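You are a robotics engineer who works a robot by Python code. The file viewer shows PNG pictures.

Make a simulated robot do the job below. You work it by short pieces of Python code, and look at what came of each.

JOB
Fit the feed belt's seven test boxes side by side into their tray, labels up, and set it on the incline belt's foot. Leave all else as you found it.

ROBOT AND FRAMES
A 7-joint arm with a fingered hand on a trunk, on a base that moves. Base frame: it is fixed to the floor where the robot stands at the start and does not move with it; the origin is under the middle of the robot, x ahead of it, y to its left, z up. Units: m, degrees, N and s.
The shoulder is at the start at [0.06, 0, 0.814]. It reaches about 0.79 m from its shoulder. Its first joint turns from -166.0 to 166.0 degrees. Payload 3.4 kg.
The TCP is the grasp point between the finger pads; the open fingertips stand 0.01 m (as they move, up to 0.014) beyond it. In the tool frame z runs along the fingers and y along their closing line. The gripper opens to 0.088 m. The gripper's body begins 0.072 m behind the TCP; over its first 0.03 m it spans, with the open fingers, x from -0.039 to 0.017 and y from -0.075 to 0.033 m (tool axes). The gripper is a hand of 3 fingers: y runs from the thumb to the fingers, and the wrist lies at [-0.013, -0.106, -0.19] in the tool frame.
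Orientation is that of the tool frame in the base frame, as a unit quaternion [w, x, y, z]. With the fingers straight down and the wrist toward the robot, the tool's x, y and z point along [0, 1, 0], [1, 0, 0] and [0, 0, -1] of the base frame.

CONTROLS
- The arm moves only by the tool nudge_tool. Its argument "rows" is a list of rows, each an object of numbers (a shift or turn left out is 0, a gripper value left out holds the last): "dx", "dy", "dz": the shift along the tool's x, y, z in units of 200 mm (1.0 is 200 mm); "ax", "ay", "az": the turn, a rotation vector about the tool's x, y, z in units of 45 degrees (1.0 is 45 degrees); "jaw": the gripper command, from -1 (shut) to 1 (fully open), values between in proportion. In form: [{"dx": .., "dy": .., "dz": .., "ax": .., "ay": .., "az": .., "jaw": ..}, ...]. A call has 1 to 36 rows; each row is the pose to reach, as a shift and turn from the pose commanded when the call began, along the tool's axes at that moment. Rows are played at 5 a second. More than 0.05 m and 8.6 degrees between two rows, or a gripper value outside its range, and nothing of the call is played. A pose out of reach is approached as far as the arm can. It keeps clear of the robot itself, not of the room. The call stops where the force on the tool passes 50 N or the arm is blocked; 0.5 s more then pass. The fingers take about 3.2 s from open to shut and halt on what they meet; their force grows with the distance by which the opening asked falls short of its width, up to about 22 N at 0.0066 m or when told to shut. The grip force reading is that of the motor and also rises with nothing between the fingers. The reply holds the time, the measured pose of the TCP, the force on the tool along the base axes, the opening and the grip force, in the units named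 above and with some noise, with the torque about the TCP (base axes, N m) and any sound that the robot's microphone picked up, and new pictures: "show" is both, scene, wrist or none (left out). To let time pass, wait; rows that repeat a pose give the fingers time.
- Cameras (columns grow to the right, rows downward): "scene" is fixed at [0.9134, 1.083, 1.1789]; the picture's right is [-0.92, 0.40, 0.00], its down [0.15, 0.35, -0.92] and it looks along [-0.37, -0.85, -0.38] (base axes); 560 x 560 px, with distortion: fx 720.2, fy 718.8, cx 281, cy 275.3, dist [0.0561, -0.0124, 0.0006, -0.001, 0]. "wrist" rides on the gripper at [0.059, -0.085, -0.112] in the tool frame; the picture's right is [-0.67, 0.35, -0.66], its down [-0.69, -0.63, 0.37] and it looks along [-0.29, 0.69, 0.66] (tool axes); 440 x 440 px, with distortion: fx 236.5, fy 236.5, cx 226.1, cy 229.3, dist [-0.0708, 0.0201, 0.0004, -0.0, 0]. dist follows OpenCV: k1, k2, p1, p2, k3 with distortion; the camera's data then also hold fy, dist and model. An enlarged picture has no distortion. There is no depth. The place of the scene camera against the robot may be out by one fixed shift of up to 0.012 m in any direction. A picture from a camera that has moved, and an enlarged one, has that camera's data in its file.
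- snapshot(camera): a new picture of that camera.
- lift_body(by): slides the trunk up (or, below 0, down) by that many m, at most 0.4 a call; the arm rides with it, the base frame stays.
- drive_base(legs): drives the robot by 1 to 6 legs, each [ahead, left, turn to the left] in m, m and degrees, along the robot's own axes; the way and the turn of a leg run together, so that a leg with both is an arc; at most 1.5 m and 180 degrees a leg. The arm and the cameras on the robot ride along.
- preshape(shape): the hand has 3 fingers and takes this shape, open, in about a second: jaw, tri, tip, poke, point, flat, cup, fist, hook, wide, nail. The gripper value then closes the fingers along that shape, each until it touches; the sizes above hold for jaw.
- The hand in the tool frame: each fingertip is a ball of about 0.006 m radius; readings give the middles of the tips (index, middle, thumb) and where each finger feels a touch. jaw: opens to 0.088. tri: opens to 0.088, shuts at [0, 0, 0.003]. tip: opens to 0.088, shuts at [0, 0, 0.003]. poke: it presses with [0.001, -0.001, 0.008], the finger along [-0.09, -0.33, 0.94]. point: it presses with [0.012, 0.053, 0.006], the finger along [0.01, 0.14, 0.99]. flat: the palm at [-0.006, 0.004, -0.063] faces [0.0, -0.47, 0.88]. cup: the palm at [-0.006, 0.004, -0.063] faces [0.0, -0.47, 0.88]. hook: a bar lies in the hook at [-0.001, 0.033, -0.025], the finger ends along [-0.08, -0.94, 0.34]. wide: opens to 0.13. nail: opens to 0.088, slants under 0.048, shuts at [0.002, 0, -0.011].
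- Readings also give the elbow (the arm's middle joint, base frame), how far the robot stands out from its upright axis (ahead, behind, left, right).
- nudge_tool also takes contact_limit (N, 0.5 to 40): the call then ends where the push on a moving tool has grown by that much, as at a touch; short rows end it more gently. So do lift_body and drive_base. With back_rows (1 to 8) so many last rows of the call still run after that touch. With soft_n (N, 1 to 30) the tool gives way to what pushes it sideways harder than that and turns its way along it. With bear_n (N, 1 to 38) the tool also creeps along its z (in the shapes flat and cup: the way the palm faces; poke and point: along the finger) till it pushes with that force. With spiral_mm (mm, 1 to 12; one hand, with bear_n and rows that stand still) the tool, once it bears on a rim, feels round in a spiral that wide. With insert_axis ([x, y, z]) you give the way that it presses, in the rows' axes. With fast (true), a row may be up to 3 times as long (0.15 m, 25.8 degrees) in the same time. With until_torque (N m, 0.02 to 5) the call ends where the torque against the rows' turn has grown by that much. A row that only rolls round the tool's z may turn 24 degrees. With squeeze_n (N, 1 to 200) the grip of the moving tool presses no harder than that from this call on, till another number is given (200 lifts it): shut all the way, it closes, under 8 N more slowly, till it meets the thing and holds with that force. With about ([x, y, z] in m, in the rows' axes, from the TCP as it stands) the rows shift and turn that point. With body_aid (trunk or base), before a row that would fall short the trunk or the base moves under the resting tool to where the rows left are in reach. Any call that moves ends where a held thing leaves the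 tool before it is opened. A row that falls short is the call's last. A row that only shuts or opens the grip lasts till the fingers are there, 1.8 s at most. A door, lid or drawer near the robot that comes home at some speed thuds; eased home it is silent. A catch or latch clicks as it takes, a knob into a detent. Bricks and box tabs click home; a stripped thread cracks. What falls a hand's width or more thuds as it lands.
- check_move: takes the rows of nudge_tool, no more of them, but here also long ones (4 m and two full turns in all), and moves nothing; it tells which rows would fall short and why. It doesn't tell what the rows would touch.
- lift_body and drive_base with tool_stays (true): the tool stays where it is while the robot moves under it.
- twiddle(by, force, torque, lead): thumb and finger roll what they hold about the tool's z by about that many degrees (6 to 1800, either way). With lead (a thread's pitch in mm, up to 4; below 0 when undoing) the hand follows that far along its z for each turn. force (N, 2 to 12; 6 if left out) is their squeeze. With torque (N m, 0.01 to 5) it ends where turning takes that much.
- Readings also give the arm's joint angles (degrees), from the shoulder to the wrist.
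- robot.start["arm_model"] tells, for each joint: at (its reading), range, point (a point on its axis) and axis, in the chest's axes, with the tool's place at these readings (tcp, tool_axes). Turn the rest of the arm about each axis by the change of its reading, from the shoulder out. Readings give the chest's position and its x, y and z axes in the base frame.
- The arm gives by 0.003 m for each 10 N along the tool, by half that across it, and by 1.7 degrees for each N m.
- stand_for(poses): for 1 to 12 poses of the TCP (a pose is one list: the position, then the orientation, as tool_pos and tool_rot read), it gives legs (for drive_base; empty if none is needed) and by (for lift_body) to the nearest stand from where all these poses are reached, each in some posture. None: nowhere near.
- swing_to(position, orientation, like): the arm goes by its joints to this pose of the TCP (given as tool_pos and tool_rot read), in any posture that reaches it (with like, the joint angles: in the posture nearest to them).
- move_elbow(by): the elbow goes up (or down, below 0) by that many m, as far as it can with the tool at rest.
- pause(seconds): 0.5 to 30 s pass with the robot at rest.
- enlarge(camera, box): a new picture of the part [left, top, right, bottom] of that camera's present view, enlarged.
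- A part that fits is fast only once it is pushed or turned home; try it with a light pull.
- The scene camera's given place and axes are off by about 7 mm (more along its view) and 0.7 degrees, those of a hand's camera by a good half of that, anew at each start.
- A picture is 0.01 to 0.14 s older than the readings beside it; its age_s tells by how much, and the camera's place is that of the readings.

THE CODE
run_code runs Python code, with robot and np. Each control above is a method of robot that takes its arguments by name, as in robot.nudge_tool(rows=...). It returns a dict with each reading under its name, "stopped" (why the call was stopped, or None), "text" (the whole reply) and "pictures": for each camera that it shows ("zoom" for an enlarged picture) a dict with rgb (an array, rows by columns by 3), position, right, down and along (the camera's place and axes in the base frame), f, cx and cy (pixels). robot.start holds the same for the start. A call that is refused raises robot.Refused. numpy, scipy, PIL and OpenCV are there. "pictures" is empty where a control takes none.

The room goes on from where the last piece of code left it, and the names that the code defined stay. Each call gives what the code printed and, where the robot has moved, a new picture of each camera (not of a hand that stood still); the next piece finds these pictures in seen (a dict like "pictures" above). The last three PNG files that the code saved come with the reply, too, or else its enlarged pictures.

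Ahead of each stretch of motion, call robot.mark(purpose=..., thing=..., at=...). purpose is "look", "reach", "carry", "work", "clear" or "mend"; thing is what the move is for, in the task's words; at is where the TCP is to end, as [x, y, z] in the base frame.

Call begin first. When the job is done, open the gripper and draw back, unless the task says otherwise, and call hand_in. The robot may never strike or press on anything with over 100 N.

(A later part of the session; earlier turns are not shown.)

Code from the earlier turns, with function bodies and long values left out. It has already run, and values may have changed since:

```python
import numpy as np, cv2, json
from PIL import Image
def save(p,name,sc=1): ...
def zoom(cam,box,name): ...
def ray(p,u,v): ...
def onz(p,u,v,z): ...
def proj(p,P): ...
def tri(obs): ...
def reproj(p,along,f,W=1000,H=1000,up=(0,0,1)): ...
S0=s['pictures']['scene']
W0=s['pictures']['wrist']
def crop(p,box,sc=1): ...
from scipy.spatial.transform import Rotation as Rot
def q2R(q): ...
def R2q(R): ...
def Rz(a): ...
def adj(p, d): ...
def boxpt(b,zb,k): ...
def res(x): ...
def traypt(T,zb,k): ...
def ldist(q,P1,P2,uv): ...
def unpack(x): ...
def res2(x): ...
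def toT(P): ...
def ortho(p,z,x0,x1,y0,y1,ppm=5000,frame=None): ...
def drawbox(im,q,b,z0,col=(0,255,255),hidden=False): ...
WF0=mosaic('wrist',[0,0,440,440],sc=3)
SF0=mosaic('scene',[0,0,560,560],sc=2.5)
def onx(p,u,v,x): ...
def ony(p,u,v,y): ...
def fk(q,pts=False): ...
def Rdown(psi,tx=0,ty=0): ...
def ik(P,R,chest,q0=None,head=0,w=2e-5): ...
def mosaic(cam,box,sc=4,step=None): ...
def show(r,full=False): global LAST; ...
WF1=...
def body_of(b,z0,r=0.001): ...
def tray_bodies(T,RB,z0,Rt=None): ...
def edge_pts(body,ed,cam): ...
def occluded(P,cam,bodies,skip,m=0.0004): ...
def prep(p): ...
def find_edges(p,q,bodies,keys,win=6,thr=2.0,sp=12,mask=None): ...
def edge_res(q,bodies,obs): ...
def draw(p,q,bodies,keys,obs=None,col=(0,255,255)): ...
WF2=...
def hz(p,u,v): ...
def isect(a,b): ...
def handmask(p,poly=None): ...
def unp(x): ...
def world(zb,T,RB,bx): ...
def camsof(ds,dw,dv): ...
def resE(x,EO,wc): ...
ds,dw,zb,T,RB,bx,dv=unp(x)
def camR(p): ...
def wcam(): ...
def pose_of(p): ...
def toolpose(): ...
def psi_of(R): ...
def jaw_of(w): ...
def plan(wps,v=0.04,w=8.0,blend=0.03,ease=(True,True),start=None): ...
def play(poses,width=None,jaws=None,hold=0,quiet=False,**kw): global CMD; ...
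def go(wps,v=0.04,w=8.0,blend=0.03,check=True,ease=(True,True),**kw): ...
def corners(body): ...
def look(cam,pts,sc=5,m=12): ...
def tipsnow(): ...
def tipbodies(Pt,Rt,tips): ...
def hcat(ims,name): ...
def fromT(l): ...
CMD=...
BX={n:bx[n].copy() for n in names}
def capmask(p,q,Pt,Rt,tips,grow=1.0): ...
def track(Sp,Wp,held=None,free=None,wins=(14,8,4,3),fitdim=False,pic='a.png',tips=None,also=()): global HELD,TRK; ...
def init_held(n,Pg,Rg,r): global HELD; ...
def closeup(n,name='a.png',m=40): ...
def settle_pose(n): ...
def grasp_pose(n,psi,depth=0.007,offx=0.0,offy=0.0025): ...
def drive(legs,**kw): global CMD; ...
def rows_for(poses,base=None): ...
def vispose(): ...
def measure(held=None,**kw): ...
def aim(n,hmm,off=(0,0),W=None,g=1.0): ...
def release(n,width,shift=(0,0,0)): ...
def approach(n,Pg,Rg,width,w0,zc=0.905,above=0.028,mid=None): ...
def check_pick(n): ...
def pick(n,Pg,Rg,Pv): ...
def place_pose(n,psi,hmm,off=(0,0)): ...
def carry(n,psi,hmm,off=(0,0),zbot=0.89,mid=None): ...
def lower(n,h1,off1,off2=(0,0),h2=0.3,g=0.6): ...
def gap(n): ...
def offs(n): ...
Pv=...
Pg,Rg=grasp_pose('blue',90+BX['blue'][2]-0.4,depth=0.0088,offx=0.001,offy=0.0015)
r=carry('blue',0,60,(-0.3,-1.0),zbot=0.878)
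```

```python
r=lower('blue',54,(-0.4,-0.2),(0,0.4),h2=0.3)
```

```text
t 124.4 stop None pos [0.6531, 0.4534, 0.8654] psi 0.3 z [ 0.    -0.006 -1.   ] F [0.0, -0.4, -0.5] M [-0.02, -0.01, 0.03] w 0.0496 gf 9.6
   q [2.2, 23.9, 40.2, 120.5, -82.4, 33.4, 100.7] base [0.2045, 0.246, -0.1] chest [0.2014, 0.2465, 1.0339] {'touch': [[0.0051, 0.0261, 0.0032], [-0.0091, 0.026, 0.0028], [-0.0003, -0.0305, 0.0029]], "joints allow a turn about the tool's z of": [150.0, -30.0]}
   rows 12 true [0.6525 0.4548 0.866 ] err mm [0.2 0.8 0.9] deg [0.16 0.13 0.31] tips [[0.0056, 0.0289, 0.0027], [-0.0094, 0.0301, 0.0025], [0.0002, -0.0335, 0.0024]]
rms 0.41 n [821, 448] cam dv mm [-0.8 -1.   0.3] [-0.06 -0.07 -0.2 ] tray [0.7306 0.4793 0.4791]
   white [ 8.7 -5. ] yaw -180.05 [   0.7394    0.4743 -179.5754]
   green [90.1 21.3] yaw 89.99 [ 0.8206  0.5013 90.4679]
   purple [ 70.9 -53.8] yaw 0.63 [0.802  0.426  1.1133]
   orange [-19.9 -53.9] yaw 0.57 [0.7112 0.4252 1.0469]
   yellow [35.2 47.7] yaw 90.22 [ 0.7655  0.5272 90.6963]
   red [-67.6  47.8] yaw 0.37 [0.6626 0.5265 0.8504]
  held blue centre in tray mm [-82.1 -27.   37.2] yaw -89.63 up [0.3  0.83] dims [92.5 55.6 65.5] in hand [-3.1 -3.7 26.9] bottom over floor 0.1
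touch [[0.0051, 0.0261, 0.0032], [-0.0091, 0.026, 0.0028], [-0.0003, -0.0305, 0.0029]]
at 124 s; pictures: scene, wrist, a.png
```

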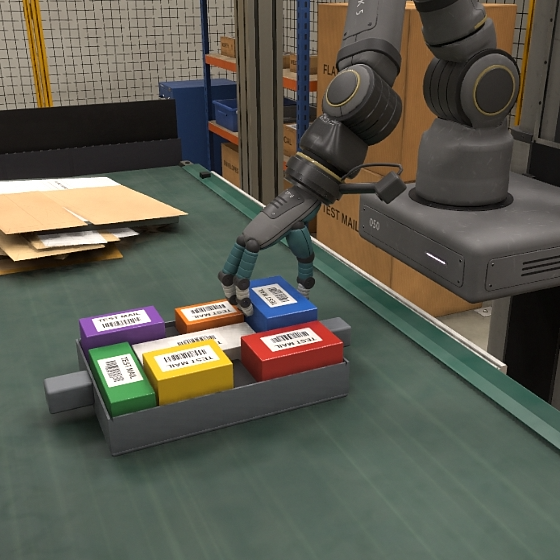

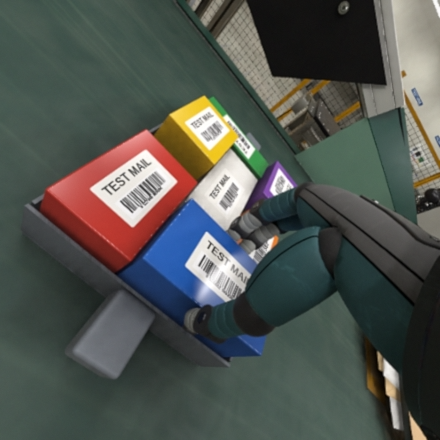

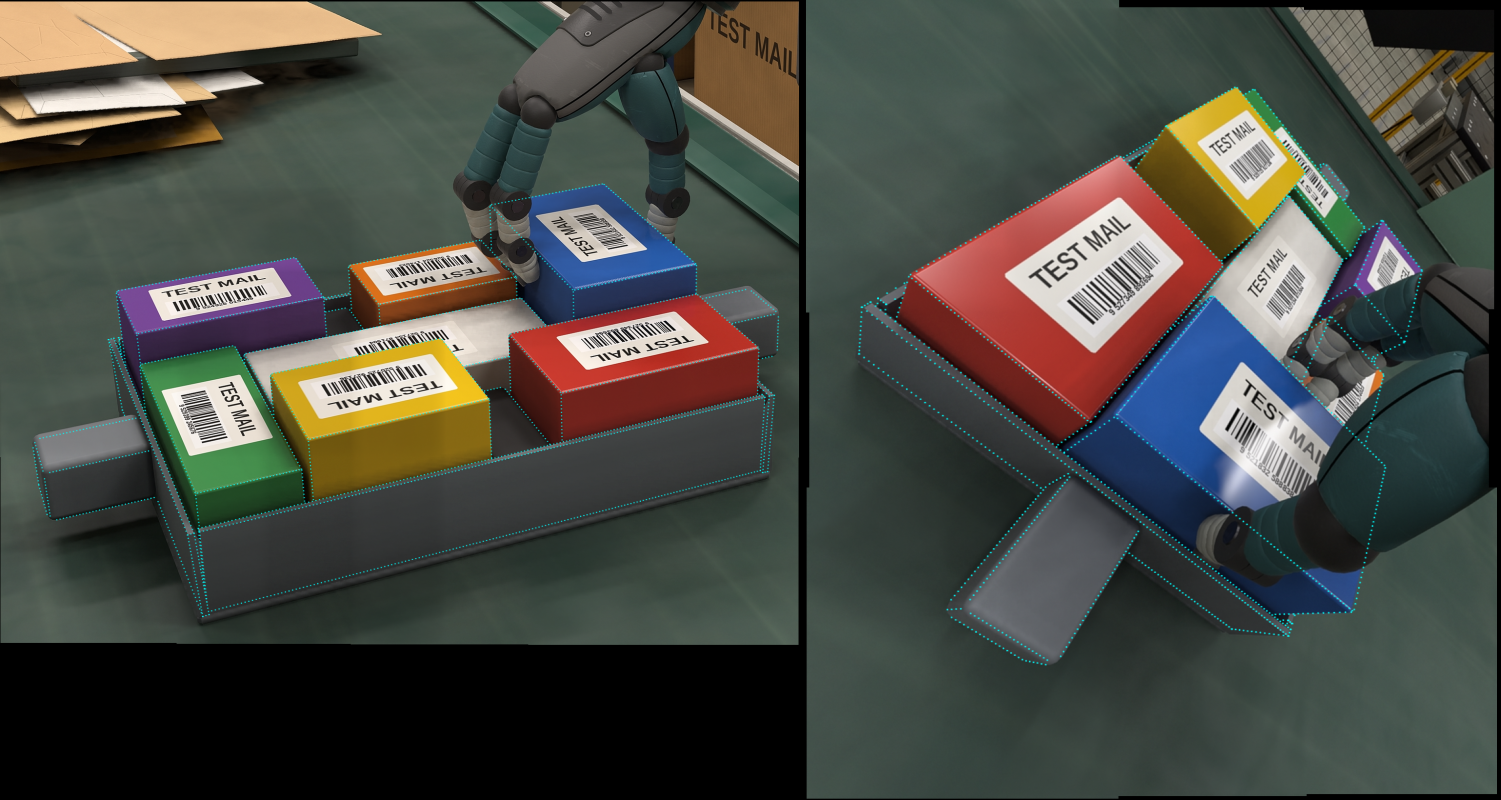

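```python
r=release('blue',0.074)
if r['grasp_force']<2 and not r['stopped']:
    robot.mark(purpose='reach',thing='tray',at=[float(v) for v in fromT([-0.009,-0.028,0.028])])
    r=go([(CMD[0]+[0,0,0.03],CMD[1]),([0.70,0.452,0.92],Rdown(-15))],blend=0.015,width=0.088)
    SHa=mosaic('scene',[120,150,290,300],sc=5);ra=r
    r=show(robot.preshape(shape='wide'),True)
    SHb=mosaic('scene',[120,150,290,300],sc=5);rb=r;print(tipsnow())
    hcat([SHa['rgb'],SHb['rgb']],'b.png')
    W=measure(wins=(10,5,3))
```

```text
t 125.5 stop None pos [0.6533, 0.4529, 0.865] psi 0.3 z [ 0.    -0.006 -1.   ] F [-0.1, 0.3, 0.3] M [-0.01, 0.02, 0.01] w 0.0733 gf 0.1
   q [2.3, 23.9, 40.1, 120.5, -82.4, 33.2, 100.7] base [0.2045, 0.246, -0.1] chest [0.2012, 0.2465, 1.034] {'mean force': [0.25, -0.19, -0.19], "joints allow a turn about the tool's z of": [150.0, -30.0]}
   rows 1 true [0.6525 0.4538 0.8656] err mm [ 0.3 -0.2  0.4] deg [ 0.16 -0.05  0.24] tips [[0.0056, 0.0424, 0.0028], [-0.009, 0.0426, 0.0028], [-0.0003, -0.0439, 0.0018]]
touch None
t 127.0 stop None pos [0.6993, 0.4526, 0.9203] psi -15.1 z [-0.002 -0.001 -1.   ] F [-0.7, 0.1, -0.9] M [-0.01, -0.01, 0.03] w 0.0869 gf 0.1
   q [2.4, 27.4, 43.0, 104.6, -67.8, 49.1, 93.3] base [0.2045, 0.246, -0.1] chest [0.2013, 0.2479, 1.0341] {"joints allow a turn about the tool's z of": [100.0, -170.0]}
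   rows 5 true [0.699  0.4522 0.9197] err mm [-1.   0.2 -0.3] deg [0.18 0.03 0.15] tips [[0.0046, 0.046, 0.003], [-0.0087, 0.05, 0.0024], [-0.0007, -0.0502, 0.001]]
clock: 127.9
tool_pos: [0.6991, 0.4526, 0.9202]
tool_rot: [0.0, 0.794, 0.608, 0.0]
ft_force: [0.1, 0.7, 0.4]
torque: [0.01, 0.04, -0.02]
grip_width: 0.1197
grasp_force: 0.2
shape: wide
fingertips: [[0.0054, 0.0682, -0.0089], [-0.009, 0.0686, -0.0093], [-0.0017, -0.0709, -0.0126]]
joint angles: [2.3, 27.3, 42.9, 104.7, -67.9, 49.1, 93.4]
elbow: [0.4035, 0.2619, 1.2511]
trunk travel left (down, up): [-0.507, 0.083]
robot x, y, heading: [0.2045, 0.246, -0.1]
stands out: [0.574, 0.264, 0.31, 0.262]
chest position: [0.2012, 0.2479, 1.0341]
chest axes: [[1.0, -0.0017, 0.0002], [0.0017, 1.0, -0.0009], [-0.0002, 0.0009, 1.0]]
[[0.767 0.439 0.929]
 [0.765 0.425 0.93 ]
 [0.632 0.47  0.932]]
rms 0.36 n [882, 578] cam dv mm [-1.  -1.1  0.4] [-0.02 -0.09  0.08] tray [0.7306 0.479  0.5193]
   white [ 8.7 -4.7] yaw -180.07 [   0.7394    0.4743 -179.5476]
   green [90.2 21.7] yaw 89.93 [ 0.8206  0.5015 90.4525]
   purple [ 70.9 -53.3] yaw 0.46 [0.802  0.4263 0.9754]
   orange [-19.8 -53.4] yaw 0.33 [0.7113 0.4254 0.8492]
   yellow [35.3 48. ] yaw 90.22 [ 0.7655  0.5273 90.7357]
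   red [-67.7  48. ] yaw 0.49 [0.6625 0.5264 1.006 ]
   blue [-82.  -26.7] yaw -89.95 [  0.6488   0.4515 -89.4332]
at 128 s; pictures: scene, wrist, b.png, a.png
```

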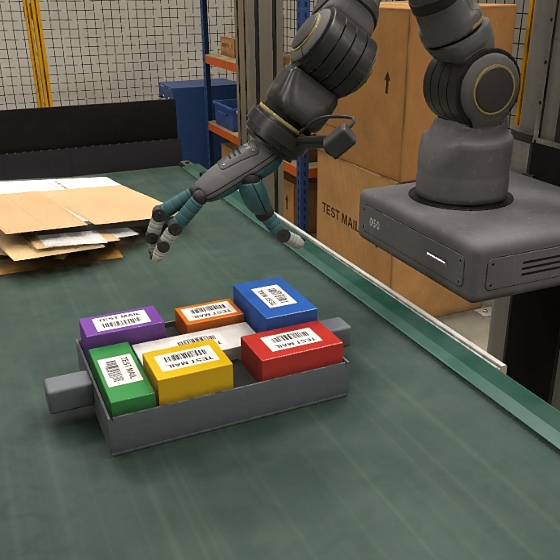

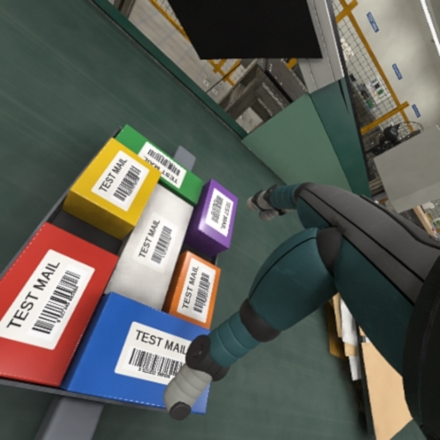

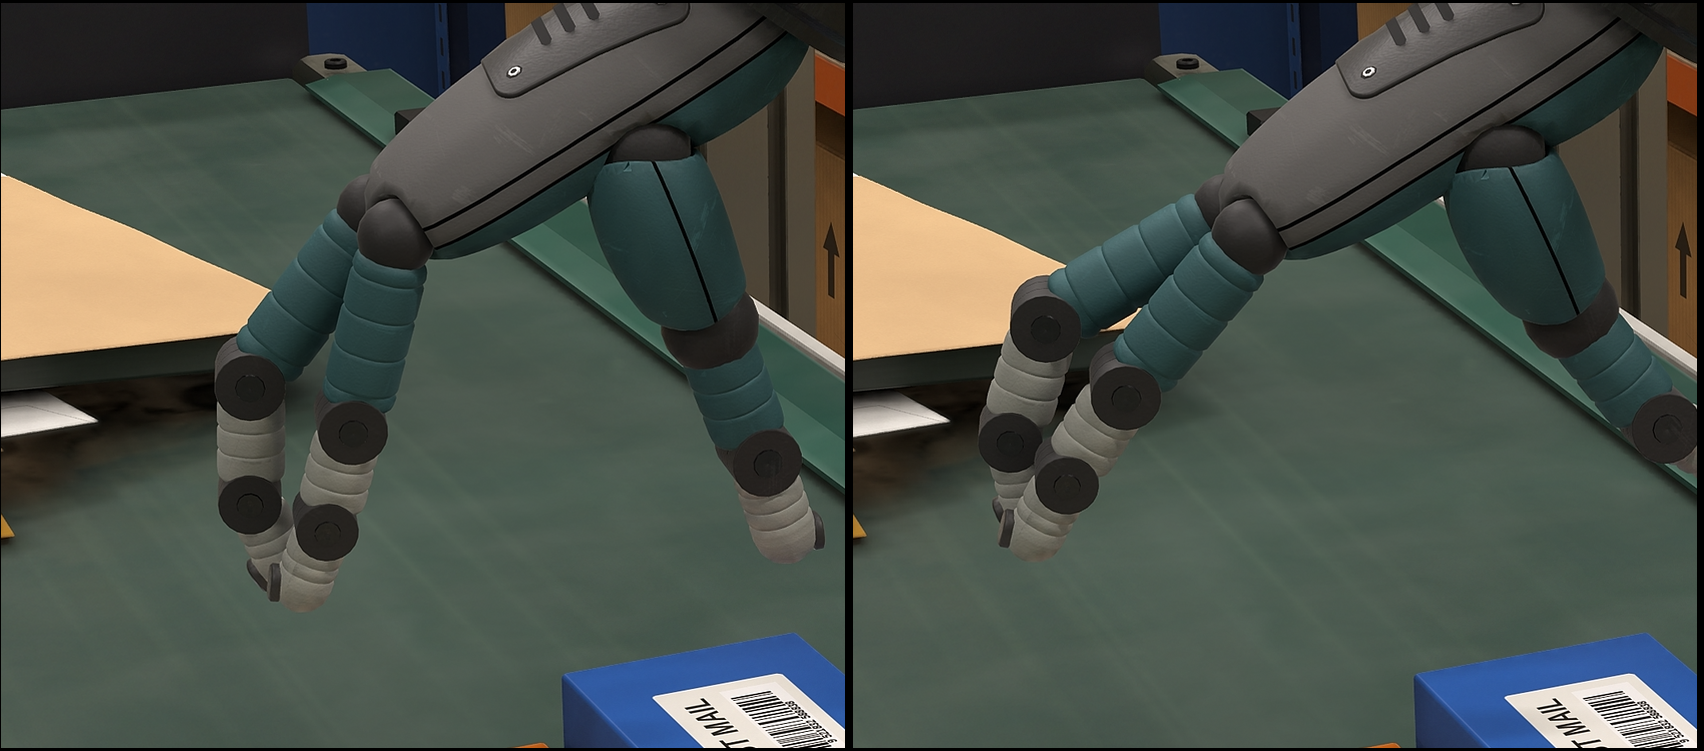

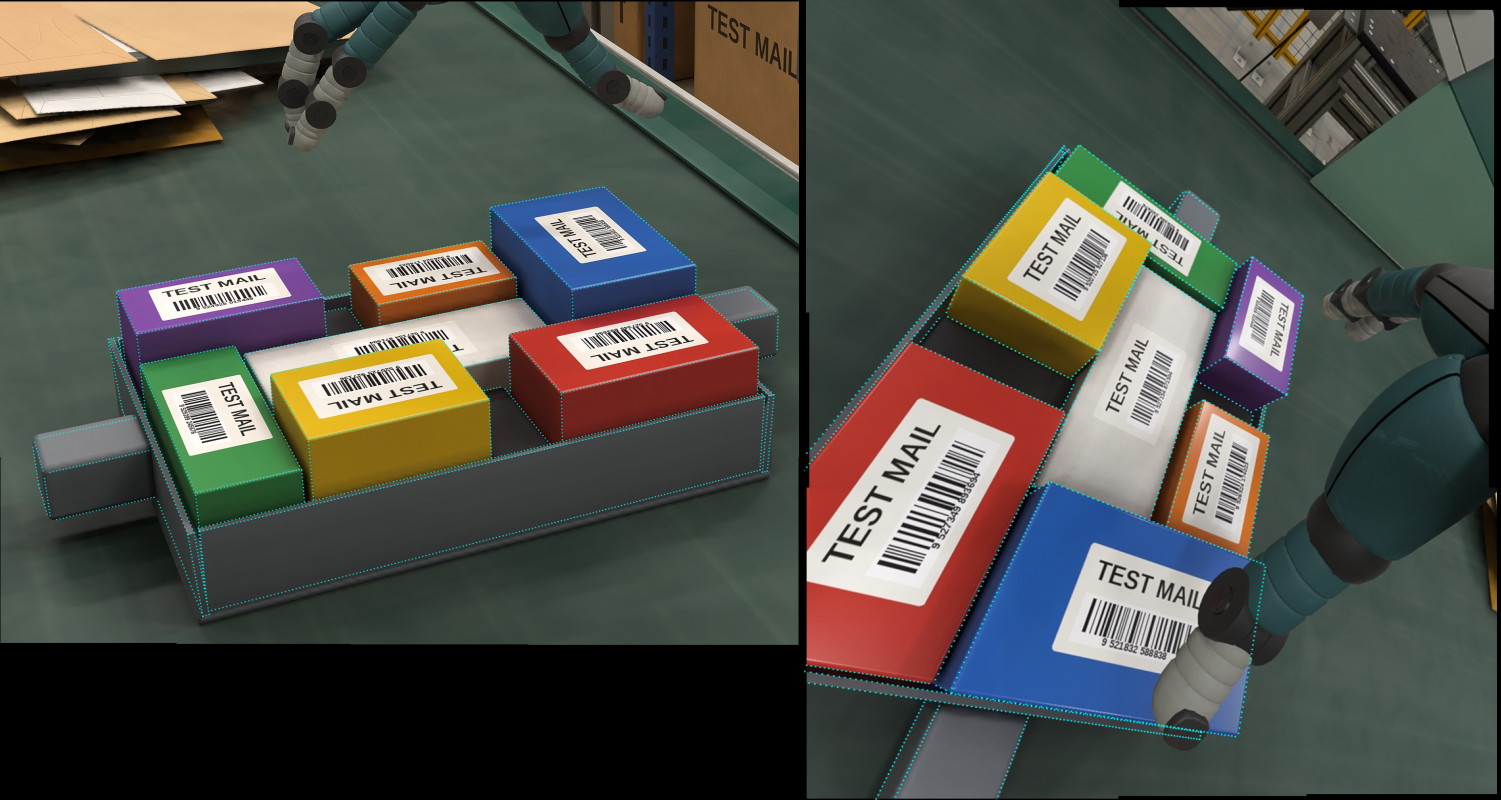

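```python
import os,glob
fs=sorted(glob.glob('**/*',recursive=True));print(len(fs),[f for f in fs if 'zoom' not in f][:100])
Pv,Rv=vispose()
def intool(p,u,v,x):
    o,d=ray(adj(p,ds),u,v);o=Rv.T@(o-Pv);d=Rv.T@d;return ((o+d*(x-o[0])/d[0])*1000).round(1)[1:]
print('jaw idx',[intool(SHa,*a) for a in[(393,232,.011),(353,433,.019),(328,531,.015),(303,583,.005)]])
print('jaw mid',[intool(SHa,*a) for a in[(250,388,-.005),(250,504,-.004),(275,560,-.009)]])
print('jaw th',[intool(SHa,*a) for a in[(648,160,.005),(710,325,.003),(767,465,.009),(785,530,0)]])
SHc=mosaic('scene',[130,150,320,280],sc=5);save(SHc,'a.png')
print('wide idx',[intool(SHb,*a) for a in[(393,232,.011),(273,398,.019),(214,484,.015),(182,532,.005)]])
print('wide mid',[intool(SHb,*a) for a in[(192,328,-.005),(156,442,-.004)]])
print('wide th',[intool(SHb,*a) for a in[(720,312,.003),(815,428,.009)]])
q2=adj(WF2,dw);qs=adj(SF0,ds)
print('floor marks',[onz(q2,*uv,0)[:2].round(2) for uv in[(1085,1090),(940,1285)]],'bench leg',onz(q2,850,416,0).round(2),onz(q2,578,300,0).round(2),'bin',onz(q2,905,505,0).round(2),'fence',onz(q2,1000,580,0).round(2))
print('rack post',isect(hz(q2,1150,1310),hz(qs,750,300)),isect(hz(q2,1130,1076),hz(qs,510,200)))
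for uv in [(520,105),(540,170),(590,280),(780,30)]: print(uv,hz(q2,*uv))
```

```text
1606 ['a.png', 'b.png', 'boxes.png', 'c.png', 'far.png', 'now.json', 'pics', 'pics/000_scene.json', 'pics/000_scene.png', 'pics/000_wrist.json', 'pics/000_wrist.png', 'pics/001_scene.json', 'pics/001_scene.png', 'pics/001_wrist.json', 'pics/001_wrist.png', 'pics/007_scene.json', 'pics/007_scene.png', 'pics/032_wrist.json', 'pics/032_wrist.png', 'pics/049_scene.json', 'pics/049_scene.png', 'pics/054_wrist.json', 'pics/054_wrist.png', 'pics/071_scene.json', 'pics/071_scene.png', 'pics/083_scene.json', 'pics/083_scene.png', 'pics/088_scene.json', 'pics/088_scene.png', 'pics/088_wrist.json', 'pics/088_wrist.png', 'pics/090_scene.json', 'pics/090_scene.png', 'pics/107_scene.json', 'pics/107_scene.png', 'pics/107_wrist.json', 'pics/107_wrist.png', 'pics/141_scene.json', 'pics/141_scene.png', 'pics/141_wrist.json', 'pics/141_wrist.png', 'pics/154_scene.json', 'pics/154_scene.png', 'pics/154_wrist.json', 'pics/154_wrist.png', 'pics/165_scene.json', 'pics/165_scene.png', 'pics/165_wrist.json', 'pics/165_wrist.png', 'pics/168_scene.json', 'pics/168_scene.png', 'pics/168_wrist.json', 'pics/168_wrist.png', 'pics/183_scene.json', 'pics/183_scene.png', 'pics/183_wrist.json', 'pics/183_wrist.png', 'pics/187_scene.json', 'pics/187_scene.png', 'pics/217_scene.json', 'pics/217_scene.png', 'pics/217_wrist.json', 'pics/217_wrist.png', 'pics/242_scene.json', 'pics/242_scene.png', 'pics/242_wrist.json', 'pics/242_wrist.png', 'pics/267_scene.json', 'pics/267_scene.png', 'pics/267_wrist.json', 'pics/267_wrist.png', 'pics/294_scene.json', 'pics/294_scene.png', 'pics/294_wrist.json', 'pics/294_wrist.png', 'pics/296_scene.json', 'pics/296_scene.png', 'pics/296_wrist.json', 'pics/296_wrist.png', 'pics/300_scene.json',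 'pics/300_scene.png', 'pics/307_scene.json', 'pics/307_scene.png', 'pics/307_wrist.json', 'pics/307_wrist.png', 'pics/319_scene.json', 'pics/319_scene.png', 'pics/319_wrist.json', 'pics/319_wrist.png', 'pics/323_scene.json', 'pics/323_scene.png', 'pics/345_scene.json', 'pics/345_scene.png', 'pics/345_wrist.json', 'pics/345_wrist.png', 'pics/370_scene.json', 'pics/370_scene.png', 'pics/370_wrist.json', 'pics/370_wrist.png', 'pics/395_scene.json']
jaw idx [array([ 24.5, -68.2]), array([ 34.2, -31.9]), array([ 39.9, -11.1]), array([45.2,  3.2])]
jaw mid [array([ 52.9, -34. ]), array([ 54.4, -10.5]), array([50.3,  3.4])]
jaw th [array([-24.3, -78.1]), array([-35.8, -44.2]), array([-45.8, -17. ]), array([-50.6,   0.3])]
wide idx [array([ 24.5, -68.2]), array([ 48.6, -39.7]), array([ 60.7, -21.9]), array([67.6, -8.9])]
wide mid [array([ 63. , -46.6]), array([ 71.5, -24.4])]
wide th [array([-37.8, -46.7]), array([-55.4, -24. ])]
floor marks [array([-0.26, -2.46]), array([-0.29, -1.47])] bench leg [ 2.43 -2.75  0.  ] [ 2.35 -1.32  0.  ] bin [ 2.02 -2.93  0.  ] fence [ 1.74 -3.68  0.  ]
rack post [-0.3494 -1.5853] [-0.228  -2.4491]
(520, 105) (array([ 0.5901, -0.0938]), array([ 0.8992, -0.4375]))
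(540, 170) (array([ 0.5901, -0.0938]), array([ 0.8781, -0.4785]))
(590, 280) (array([ 0.5901, -0.0938]), array([ 0.8212, -0.5706]))
(780, 30) (array([ 0.5901, -0.0938]), array([ 0.8115, -0.5844]))
at 128 s; pictures: a.png
```

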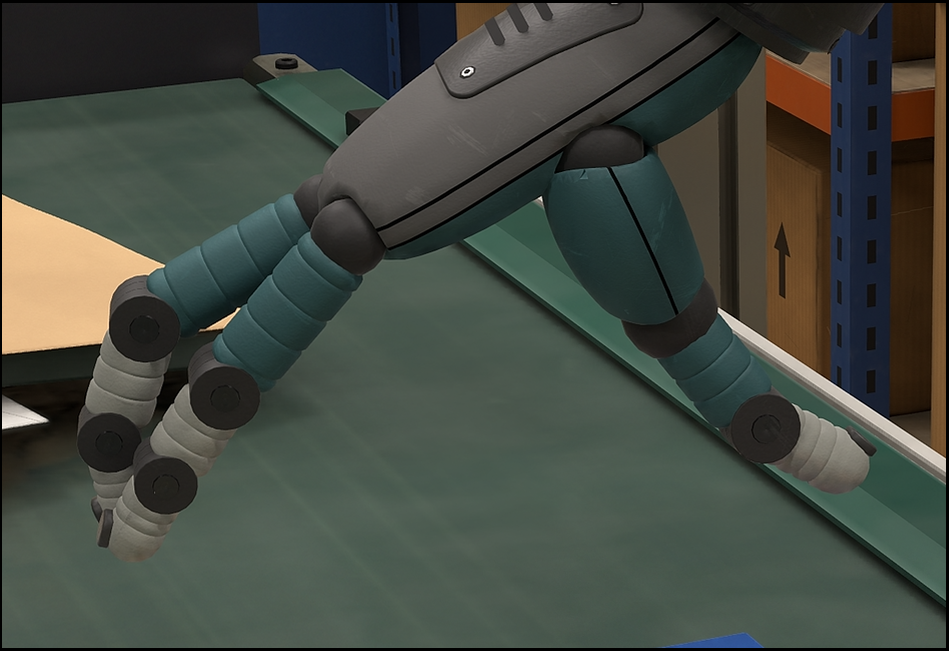

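```python
def loadpic(name):
    d=json.load(open('pics/'+name+'.json'));p=dict(W0)
    for k in('position','right','down','along'): p[k]=np.array(d[k])
    p['rgb']=np.array(Image.open('pics/'+name+'.png').convert('RGB'));return adj(p,dw)
Pa,Pb=loadpic('154_wrist'),loadpic('307_wrist');print(Pa['position'],Pb['position'])
Ua=reproj(Pa,[-0.7,-0.7,-0.35],550,800,700);Ub=reproj(Pb,[-0.7,-0.7,-0.35],550,800,700)
hcat([Ua['rgb'],Ub['rgb']],'a.png')
SF6=mosaic('scene',[200,0,560,380],sc=3);save(SF6,'b.png')
save(crop(SF0,[780,260,900,350],6),'c.png')
```

```text
[ 0.5901 -0.0938  1.1428] [ 0.8463 -0.291   1.0057]
at 128 s; pictures: a.png, b.png, c.png
```

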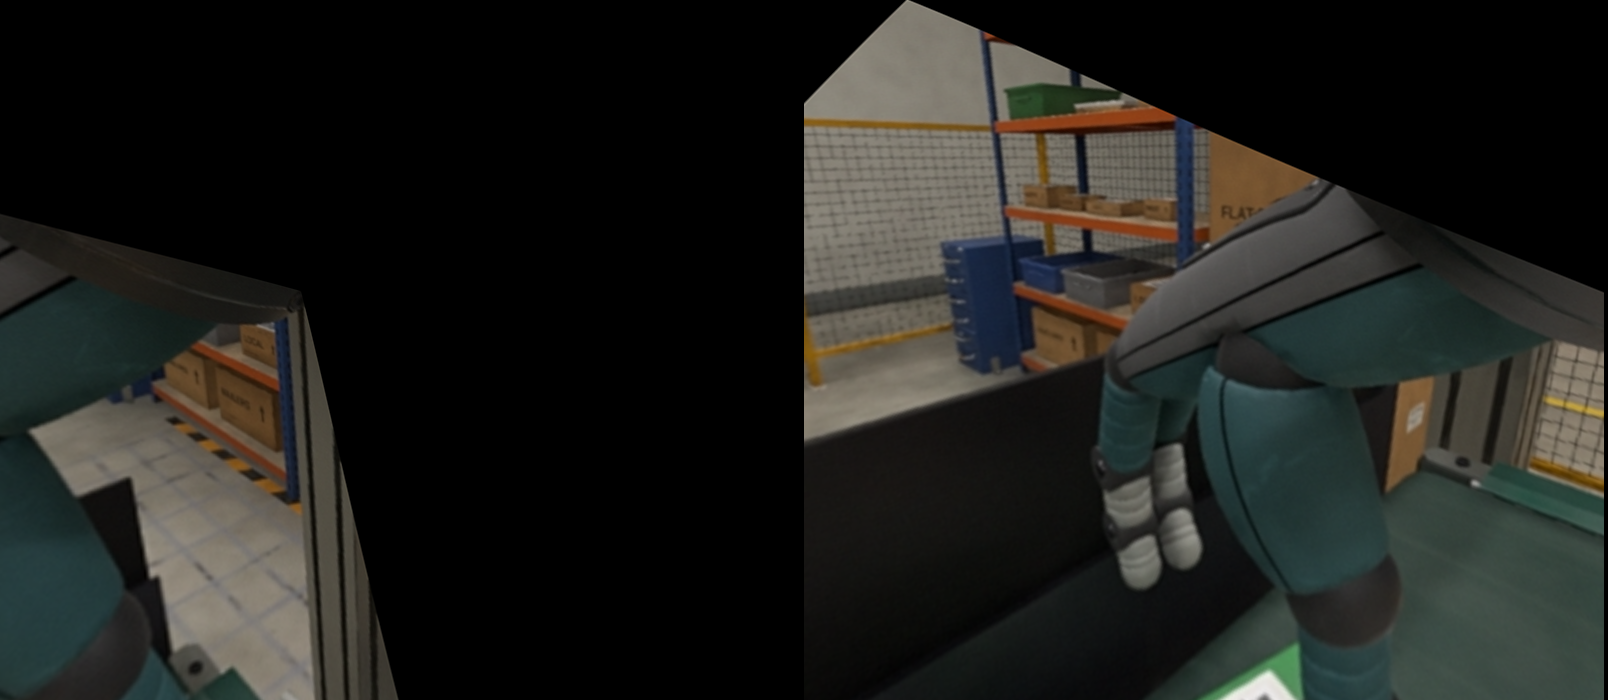

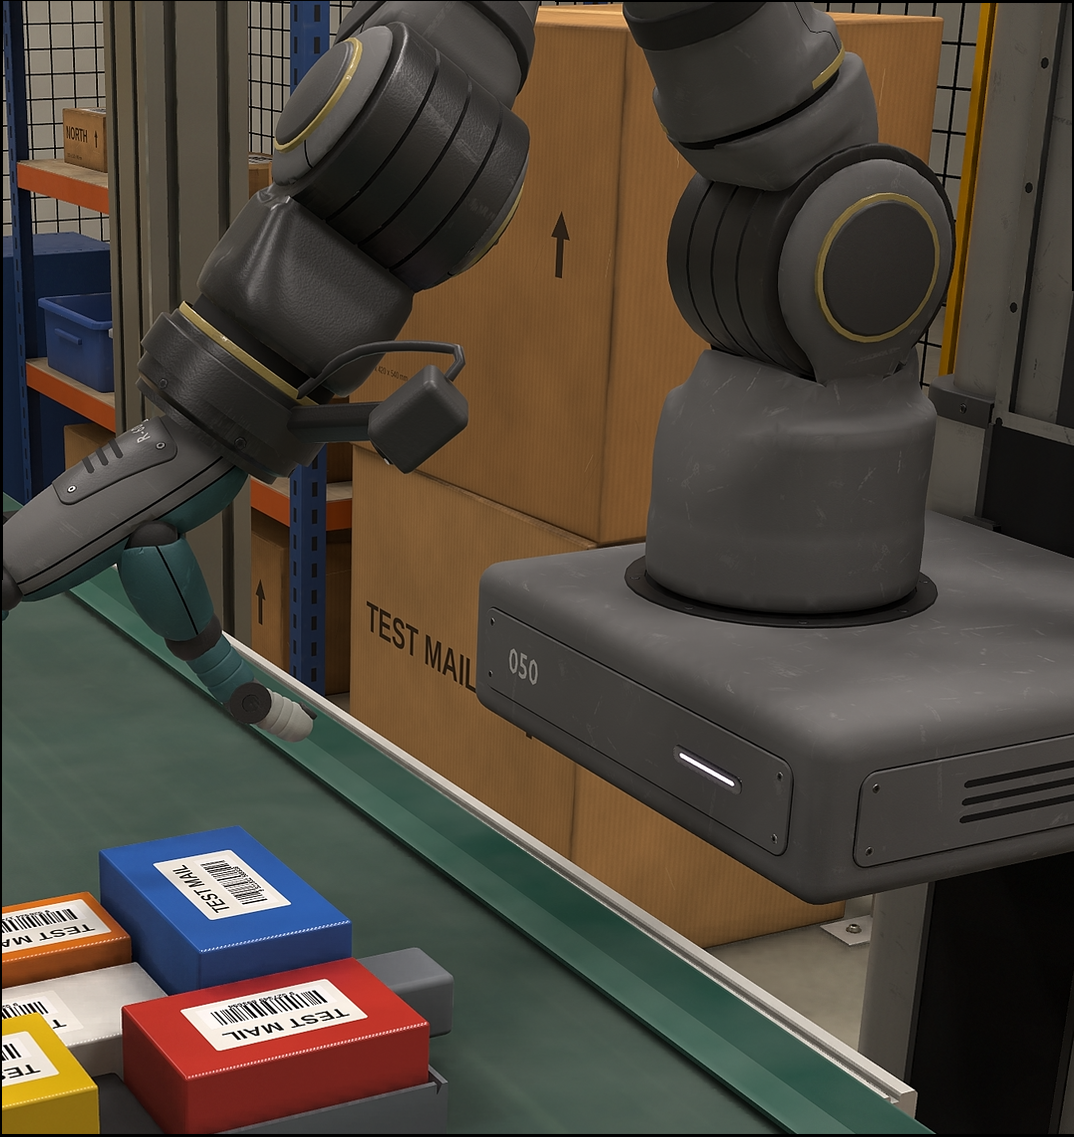

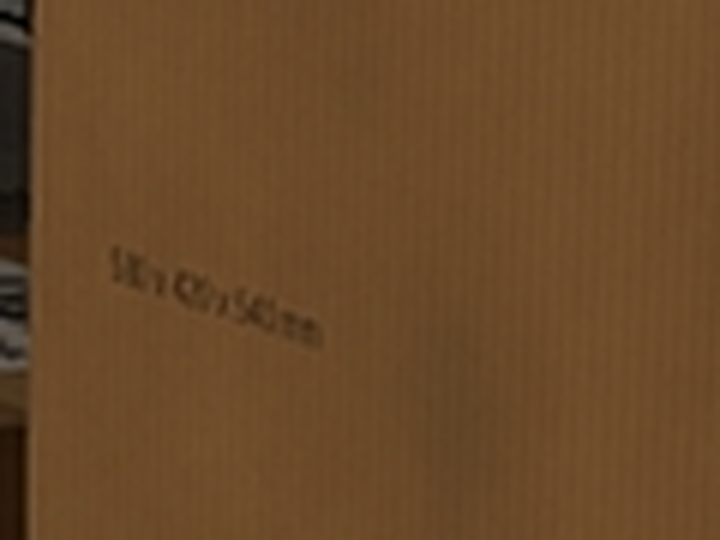

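```python
q6=adj(SF6,ds)
a,b_=onz(q6,706,947,0),onz(q6,845,918,0);print('carton foot',a,b_,'fence foot',onz(q6,852,932,0))
ln=(a[:2],(b_-a)[:2]/np.linalg.norm((b_-a)[:2]));cn=isect(ln,hz(q6,573,840));print('near corner',cn)
zc_=ony(qs,988,456,cn[1])[2];print(zc_,[onz(qs,*uv,zc_).round(3) for uv in[(988,456),(787,370),(994,452),(783,366)]])
print('label',tri([(qs,1189,238),(Ub,1415-804,415)]))
print('post from green view',hz(Ub,1428-804,440),hz(Ub,1540-804,440))
for u_ in(1428,1540): print([isect(hz(Ub,u_-804,420),h).round(3) for h in(hz(qs,592,400),hz(qs,702,400),hz(q2,660,1248),hz(q2,520,1368))])
Ss=dict(S0);Ss['rgb']=np.array(Image.open('pics/319_scene.png').convert('RGB'));Ss=adj(Ss,ds)
print('fence base',[onz(Ss,*uv,0.1).round(2) for uv in[(507,271),(558,297)]],onz(Ss,490,305,0))
save(crop(Ss,[400,150,560,400],4),'a.png')
for nm in('168_wrist','183_wrist'):
    p=loadpic(nm);print(p['position'])
Uc=reproj(loadpic('168_wrist'),[-0.85,-0.5,-0.5],500,900,800);save(Uc,'b.png')
```

```text
carton foot [-0.579  -0.9079  0.    ] [-0.7893 -0.9048  0.    ] fence foot [-0.7708 -0.8675  0.    ]
near corner [-0.3777 -0.9108]
0.5333390206453682 [array([-0.383, -0.911,  0.533]), array([-0.372, -1.493,  0.533]), array([-0.401, -0.925,  0.533]), array([-0.379, -1.522,  0.533])]
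label (array([-0.3274, -0.6643,  0.6721]), [0.2235, 0.2235])
post from green view (array([ 0.8463, -0.291 ]), array([-0.9375, -0.3481])) (array([ 0.8463, -0.291 ]), array([-0.9833, -0.1819]))
[array([ 0.337, -0.483]), array([ 0.201, -0.534]), array([ 0.335, -0.484]), array([ 0.077, -0.581])]
[array([ 0.374, -0.381]), array([ 0.259, -0.404]), array([ 0.406, -0.375]), array([ 0.265, -0.402])]
fence base [array([-0.95, -0.97,  0.1 ]), array([-0.94, -0.7 ,  0.1 ])] [-0.8294 -0.9104  0.    ]
[ 0.6405 -0.2827  0.9806]
[ 0.6393 -0.2852  0.9511]
at 128 s; pictures: a.png, b.png
```

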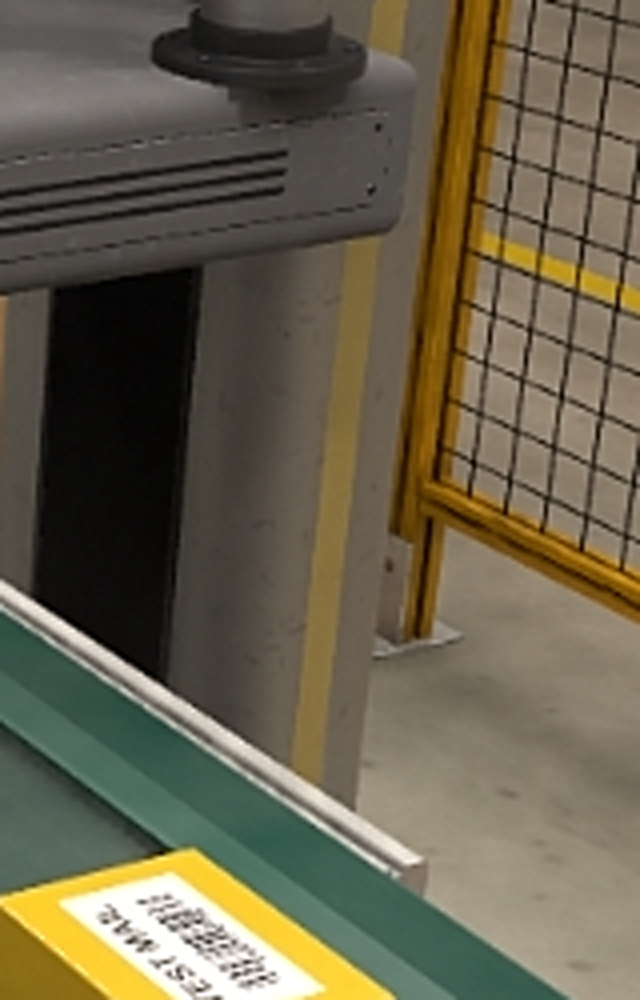

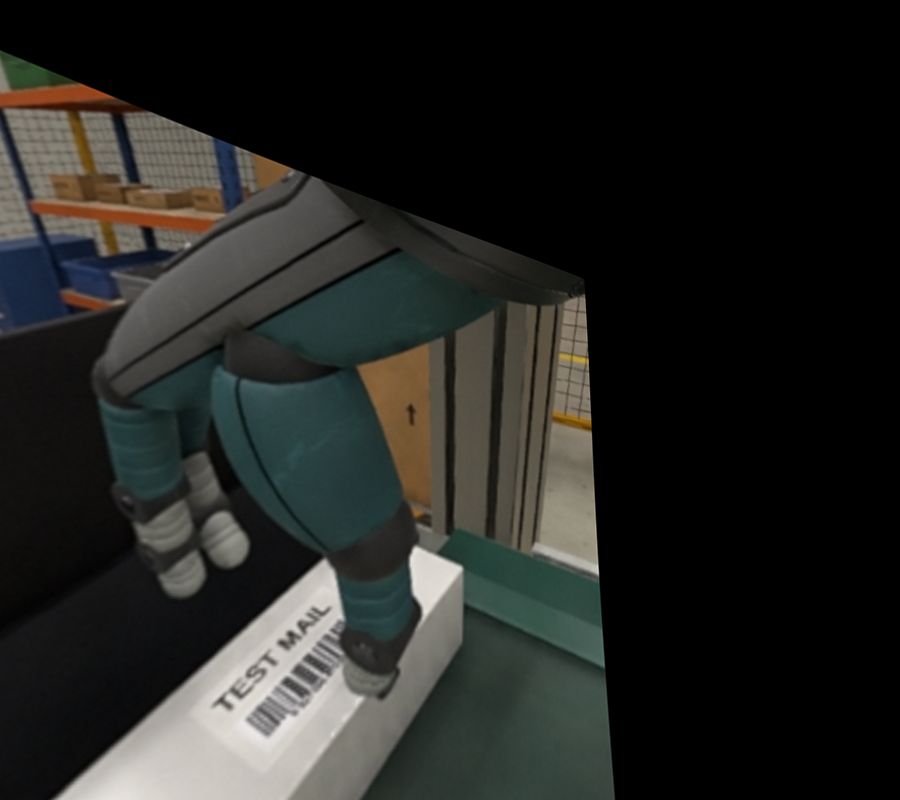

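```python
q1=adj(WF1,dw);qw=adj(WF0,dw)
for z in(0.80,0.78,0.76): print(z,[onz(q2,*uv,z).round(3)[:2] for uv in[(520,262),(462,68),(443,8),(455,12),(575,300),(480,8)]])
print('knobs',[hz(qw,1174,541),hz(qw,1191,623),hz(q1,849,76)])
print('skirt top',[onx(q2,*uv,1.10).round(3) for uv in[(170,5),(300,103),(455,222)]])
print('near rail top',[onx(q1,*uv,1.10).round(3) for uv in[(650,5),(856,507),(910,615)]])
def onplane(p,u,v,P0,n):
    o,d=ray(p,u,v);return o+d*((np.array(P0)-o)@n)/(d@n)
sl=np.radians(15.8);nI=np.array([0,-np.sin(sl),np.cos(sl)])
for dz in(0,-0.01): print('far edge',[onplane(q1,*uv,[1.1,0.342,1.007+dz],nI).round(3) for uv in[(793,10),(900,320),(988,590)]],'end',[onplane(q2,*uv,[1.1,0.342,1.007+dz],nI).round(3) for uv in[(520,262),(462,68),(443,8)]])
WF7=mosaic('wrist',[180,0,440,260],sc=3);U7=reproj(adj(WF7,dw),[0.75,-0.55,-0.1],900,1100,800);save(U7,'a.png')
e=crop(WF2,[0,0,720,360],2);e['rgb']=((e['rgb']/255.)**0.6*255).astype(np.uint8);save(e,'b.png')
```

```text
0.8 [array([ 1.131, -0.409]), array([ 1.354, -0.409]), array([ 1.43 , -0.407]), array([ 1.438, -0.42 ]), array([ 1.116, -0.458]), array([ 1.477, -0.454])]
0.78 [array([ 1.162, -0.428]), array([ 1.398, -0.427]), array([ 1.479, -0.426]), array([ 1.487, -0.439]), array([ 1.147, -0.479]), array([ 1.529, -0.475])]
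0.76 [array([ 1.194, -0.446]), array([ 1.443, -0.445]), array([ 1.528, -0.444]), array([ 1.536, -0.458]), array([ 1.177, -0.5  ]), array([ 1.581, -0.496])]
knobs [(array([0.2625, 0.4949]), array([ 0.9022, -0.4313])), (array([0.2625, 0.4949]), array([ 0.8572, -0.515 ])), (array([0.4641, 0.466 ]), array([0.9849, 0.1729]))]
skirt top [array([ 1.1  , -0.172,  0.862]), array([ 1.1  , -0.234,  0.849]), array([ 1.1  , -0.337,  0.825])]
near rail top [array([1.1  , 0.705, 1.11 ]), array([1.1  , 0.341, 1.006]), array([1.1  , 0.222, 0.981])]
far edge [array([1.499, 0.731, 1.117]), array([1.508, 0.422, 1.03 ]), array([1.486, 0.046, 0.923])] end [array([ 1.142, -0.416,  0.792]), array([ 1.37 , -0.415,  0.793]), array([ 1.446, -0.414,  0.793])]
far edge [array([1.543, 0.743, 1.11 ]), array([1.552, 0.42 , 1.019]), array([1.53 , 0.028, 0.908])] end [array([ 1.164, -0.429,  0.779]), array([ 1.4  , -0.428,  0.779]), array([ 1.48 , -0.426,  0.78 ])]
at 128 s; pictures: a.png, b.png
```

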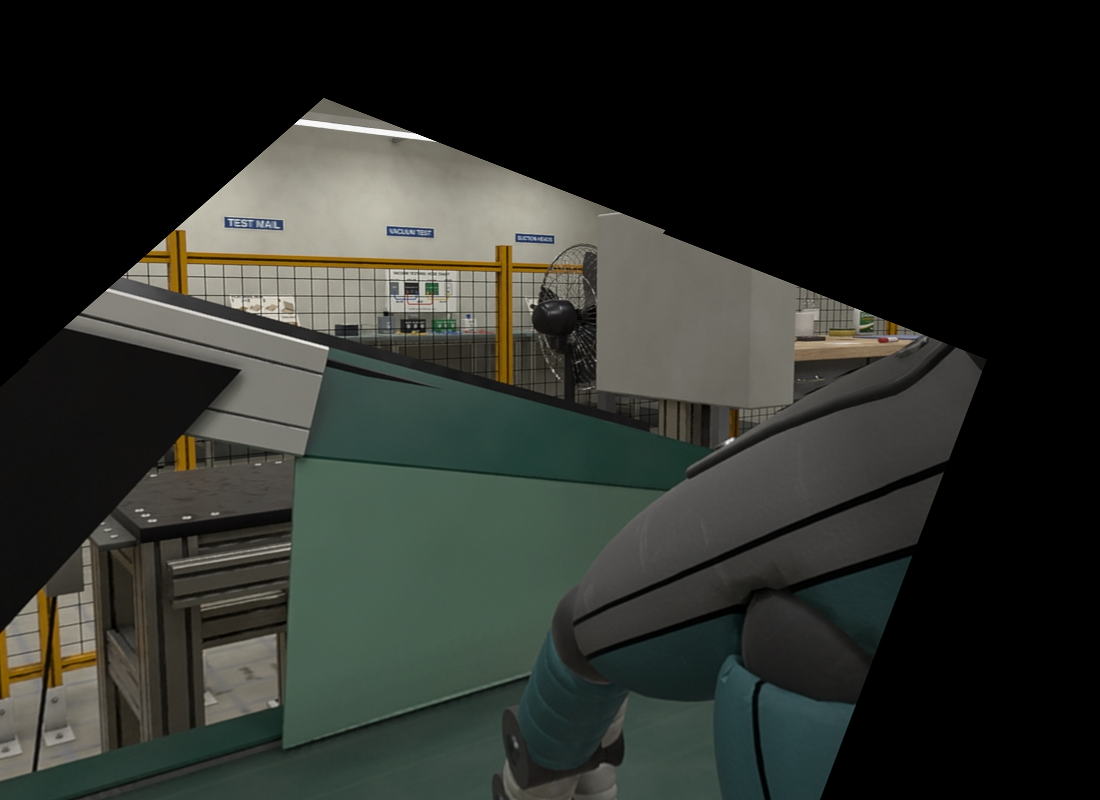

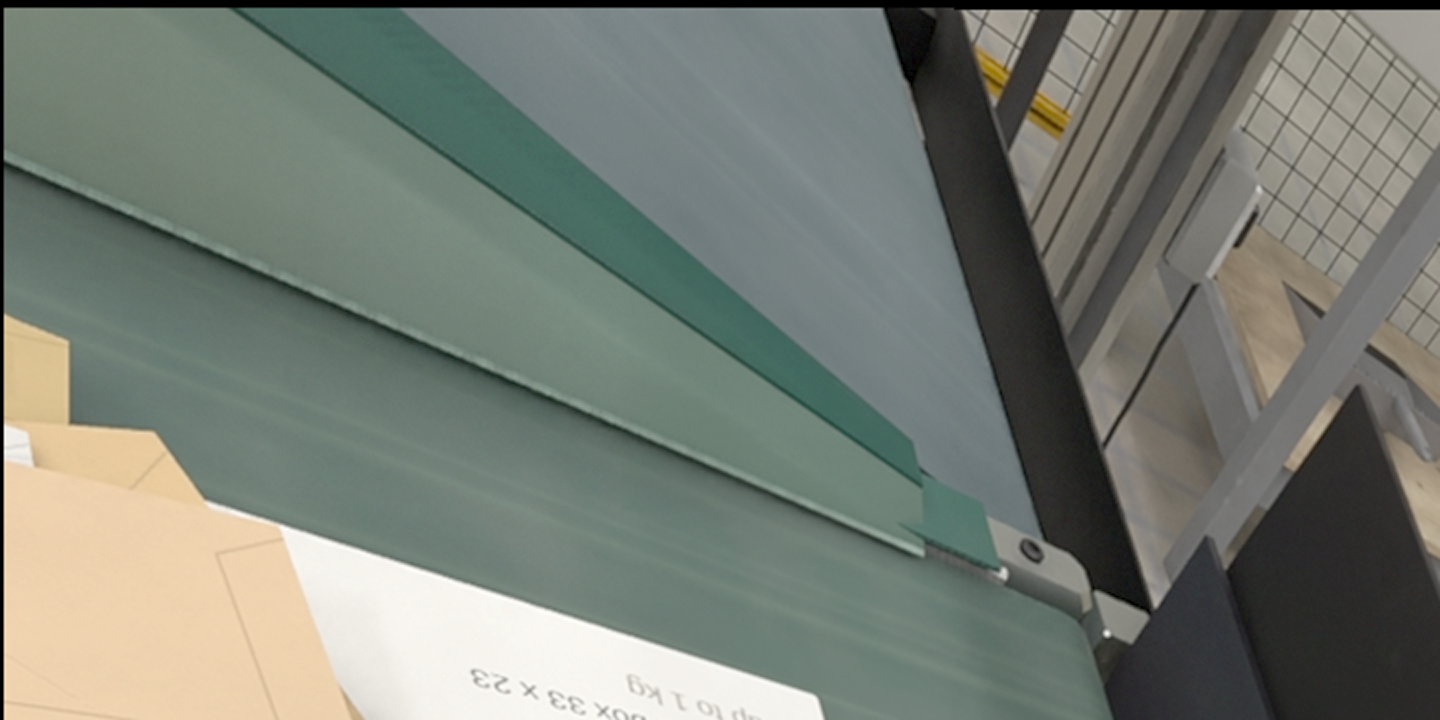

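```python
print('cabinet',[isect(hz(U7,u_,400),hz(q2,530,140)).round(2) for u_ in(598,690,793)],[hz(U7,u_,400) for u_ in(598,750,793)])
TH=34.0
def Rtilt(psi,th):
    R=Rdown(psi);a=np.radians(th);return np.stack([R[:,0],R[:,1]*np.cos(a)+R[:,2]*np.sin(a),R[:,2]*np.cos(a)-R[:,1]*np.sin(a)],1)
RG=Rtilt(-90+T[2],TH);print(RG)
PG=fromT([-0.003,-0.05575,T[8]+0.0318])+RG@np.array([0,0.0015,-0.003]);print(PG)
robot.mark(purpose='reach',thing='tray',at=[float(v) for v in PG])
r=show(robot.preshape(shape='jaw'))
pre=PG+np.array([0,-0.010,0.030])
r=go([(PG+[0,-0.02,0.085],Rtilt(-70,26)),(PG+[0,-0.018,0.055],RG),(pre,RG)],width=0.070,blend=0.015,w=7)
W=measure(wins=(10,5,3));Pv,Rv=vispose();print('vis-cmd',((Pv-CMD[0])*1000).round(1),np.degrees(Rot.from_matrix(Rv@RG.T).as_rotvec()))
def tipsT(Pv,Rv,tips): return [((toT(Pv+Rv@np.array(t))-[0,0,T[8]])*1000).round(1) if t is not None else None for t in tips]
print(tipsT(Pv,Rv,r['fingertips']))
```

```text
cabinet [array([ 2.76, -1.21]), array([ 1.95, -0.8 ]), array([ 1.5 , -0.57])] [(array([0.6295, 0.5324]), array([ 0.7736, -0.6337])), (array([0.6295, 0.5324]), array([ 0.658, -0.753])), (array([0.6295, 0.5324]), array([ 0.6232, -0.782 ]))]
[[ 1.      0.0075 -0.0051]
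 [ 0.0091 -0.829   0.5592]
 [ 0.     -0.5592 -0.829 ]]
[0.7281 0.4203 0.8389]
t 128.9 stop None pos [0.6991, 0.4526, 0.9201] psi -15.1 z [ 0.  0. -1.] F [0.1, 0.2, -0.2] M [0.01, -0.02, 0.01] w 0.0879 gf 0.1
   q [2.3, 27.3, 42.9, 104.7, -67.9, 49.1, 93.4] base [0.2045, 0.246, -0.1] chest [0.2012, 0.2479, 1.0341] {}
t 132.4 stop None pos [0.7285, 0.4111, 0.868] psi -89.6 z [-0.008  0.559 -0.829] F [0.3, 0.5, 0.7] M [0.0, 0.0, -0.01] w 0.0711 gf 0.0
   q [7.2, 45.3, 37.1, 81.1, -31.3, 65.0, 125.1] base [0.2045, 0.246, -0.1] chest [0.2015, 0.2478, 1.0343] {"joints allow a turn about the tool's z of": [70.0, -260.0]}
   rows 15 true [0.7288 0.4104 0.868 ] err mm [ 0.7  0.1 -0.9] deg [ 0.13 -0.05  0.26] tips [[0.005, 0.0414, 0.0029], [-0.0082, 0.041, 0.003], [0.0011, -0.0426, 0.0028]]
rms 0.38 n [856, 490] cam dv mm [-1.4 -1.   0.6] [0.21 0.16 0.1 ] tray [0.7306 0.4791 0.4502]
   white [ 8.7 -4.5] yaw -179.82 [   0.7393    0.4746 -179.373 ]
   green [90.1 21.5] yaw 89.97 [ 0.8205  0.5012 90.418 ]
   purple [ 71.1 -53.1] yaw 0.27 [0.8021 0.4265 0.7239]
   orange [-19.8 -53.5] yaw 0.65 [0.7112 0.4254 1.0973]
   yellow [35.2 47.8] yaw 90.44 [ 0.7654  0.5272 90.8856]
   red [-67.7  47.9] yaw 0.73 [0.6625 0.5264 1.1827]
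   blue [-82.  -26.9] yaw -89.85 [  0.6488   0.4515 -89.4003]
vis-cmd [-1.1 -0.4 -0.2] [0.341  0.114  0.3565]
[array([   1. , -101.7,   37.5]), array([ -12.2, -101.4,   37.7]), array([ -3.3, -32.5,  85. ])]
at 132 s; pictures: scene, wrist, a.png
```

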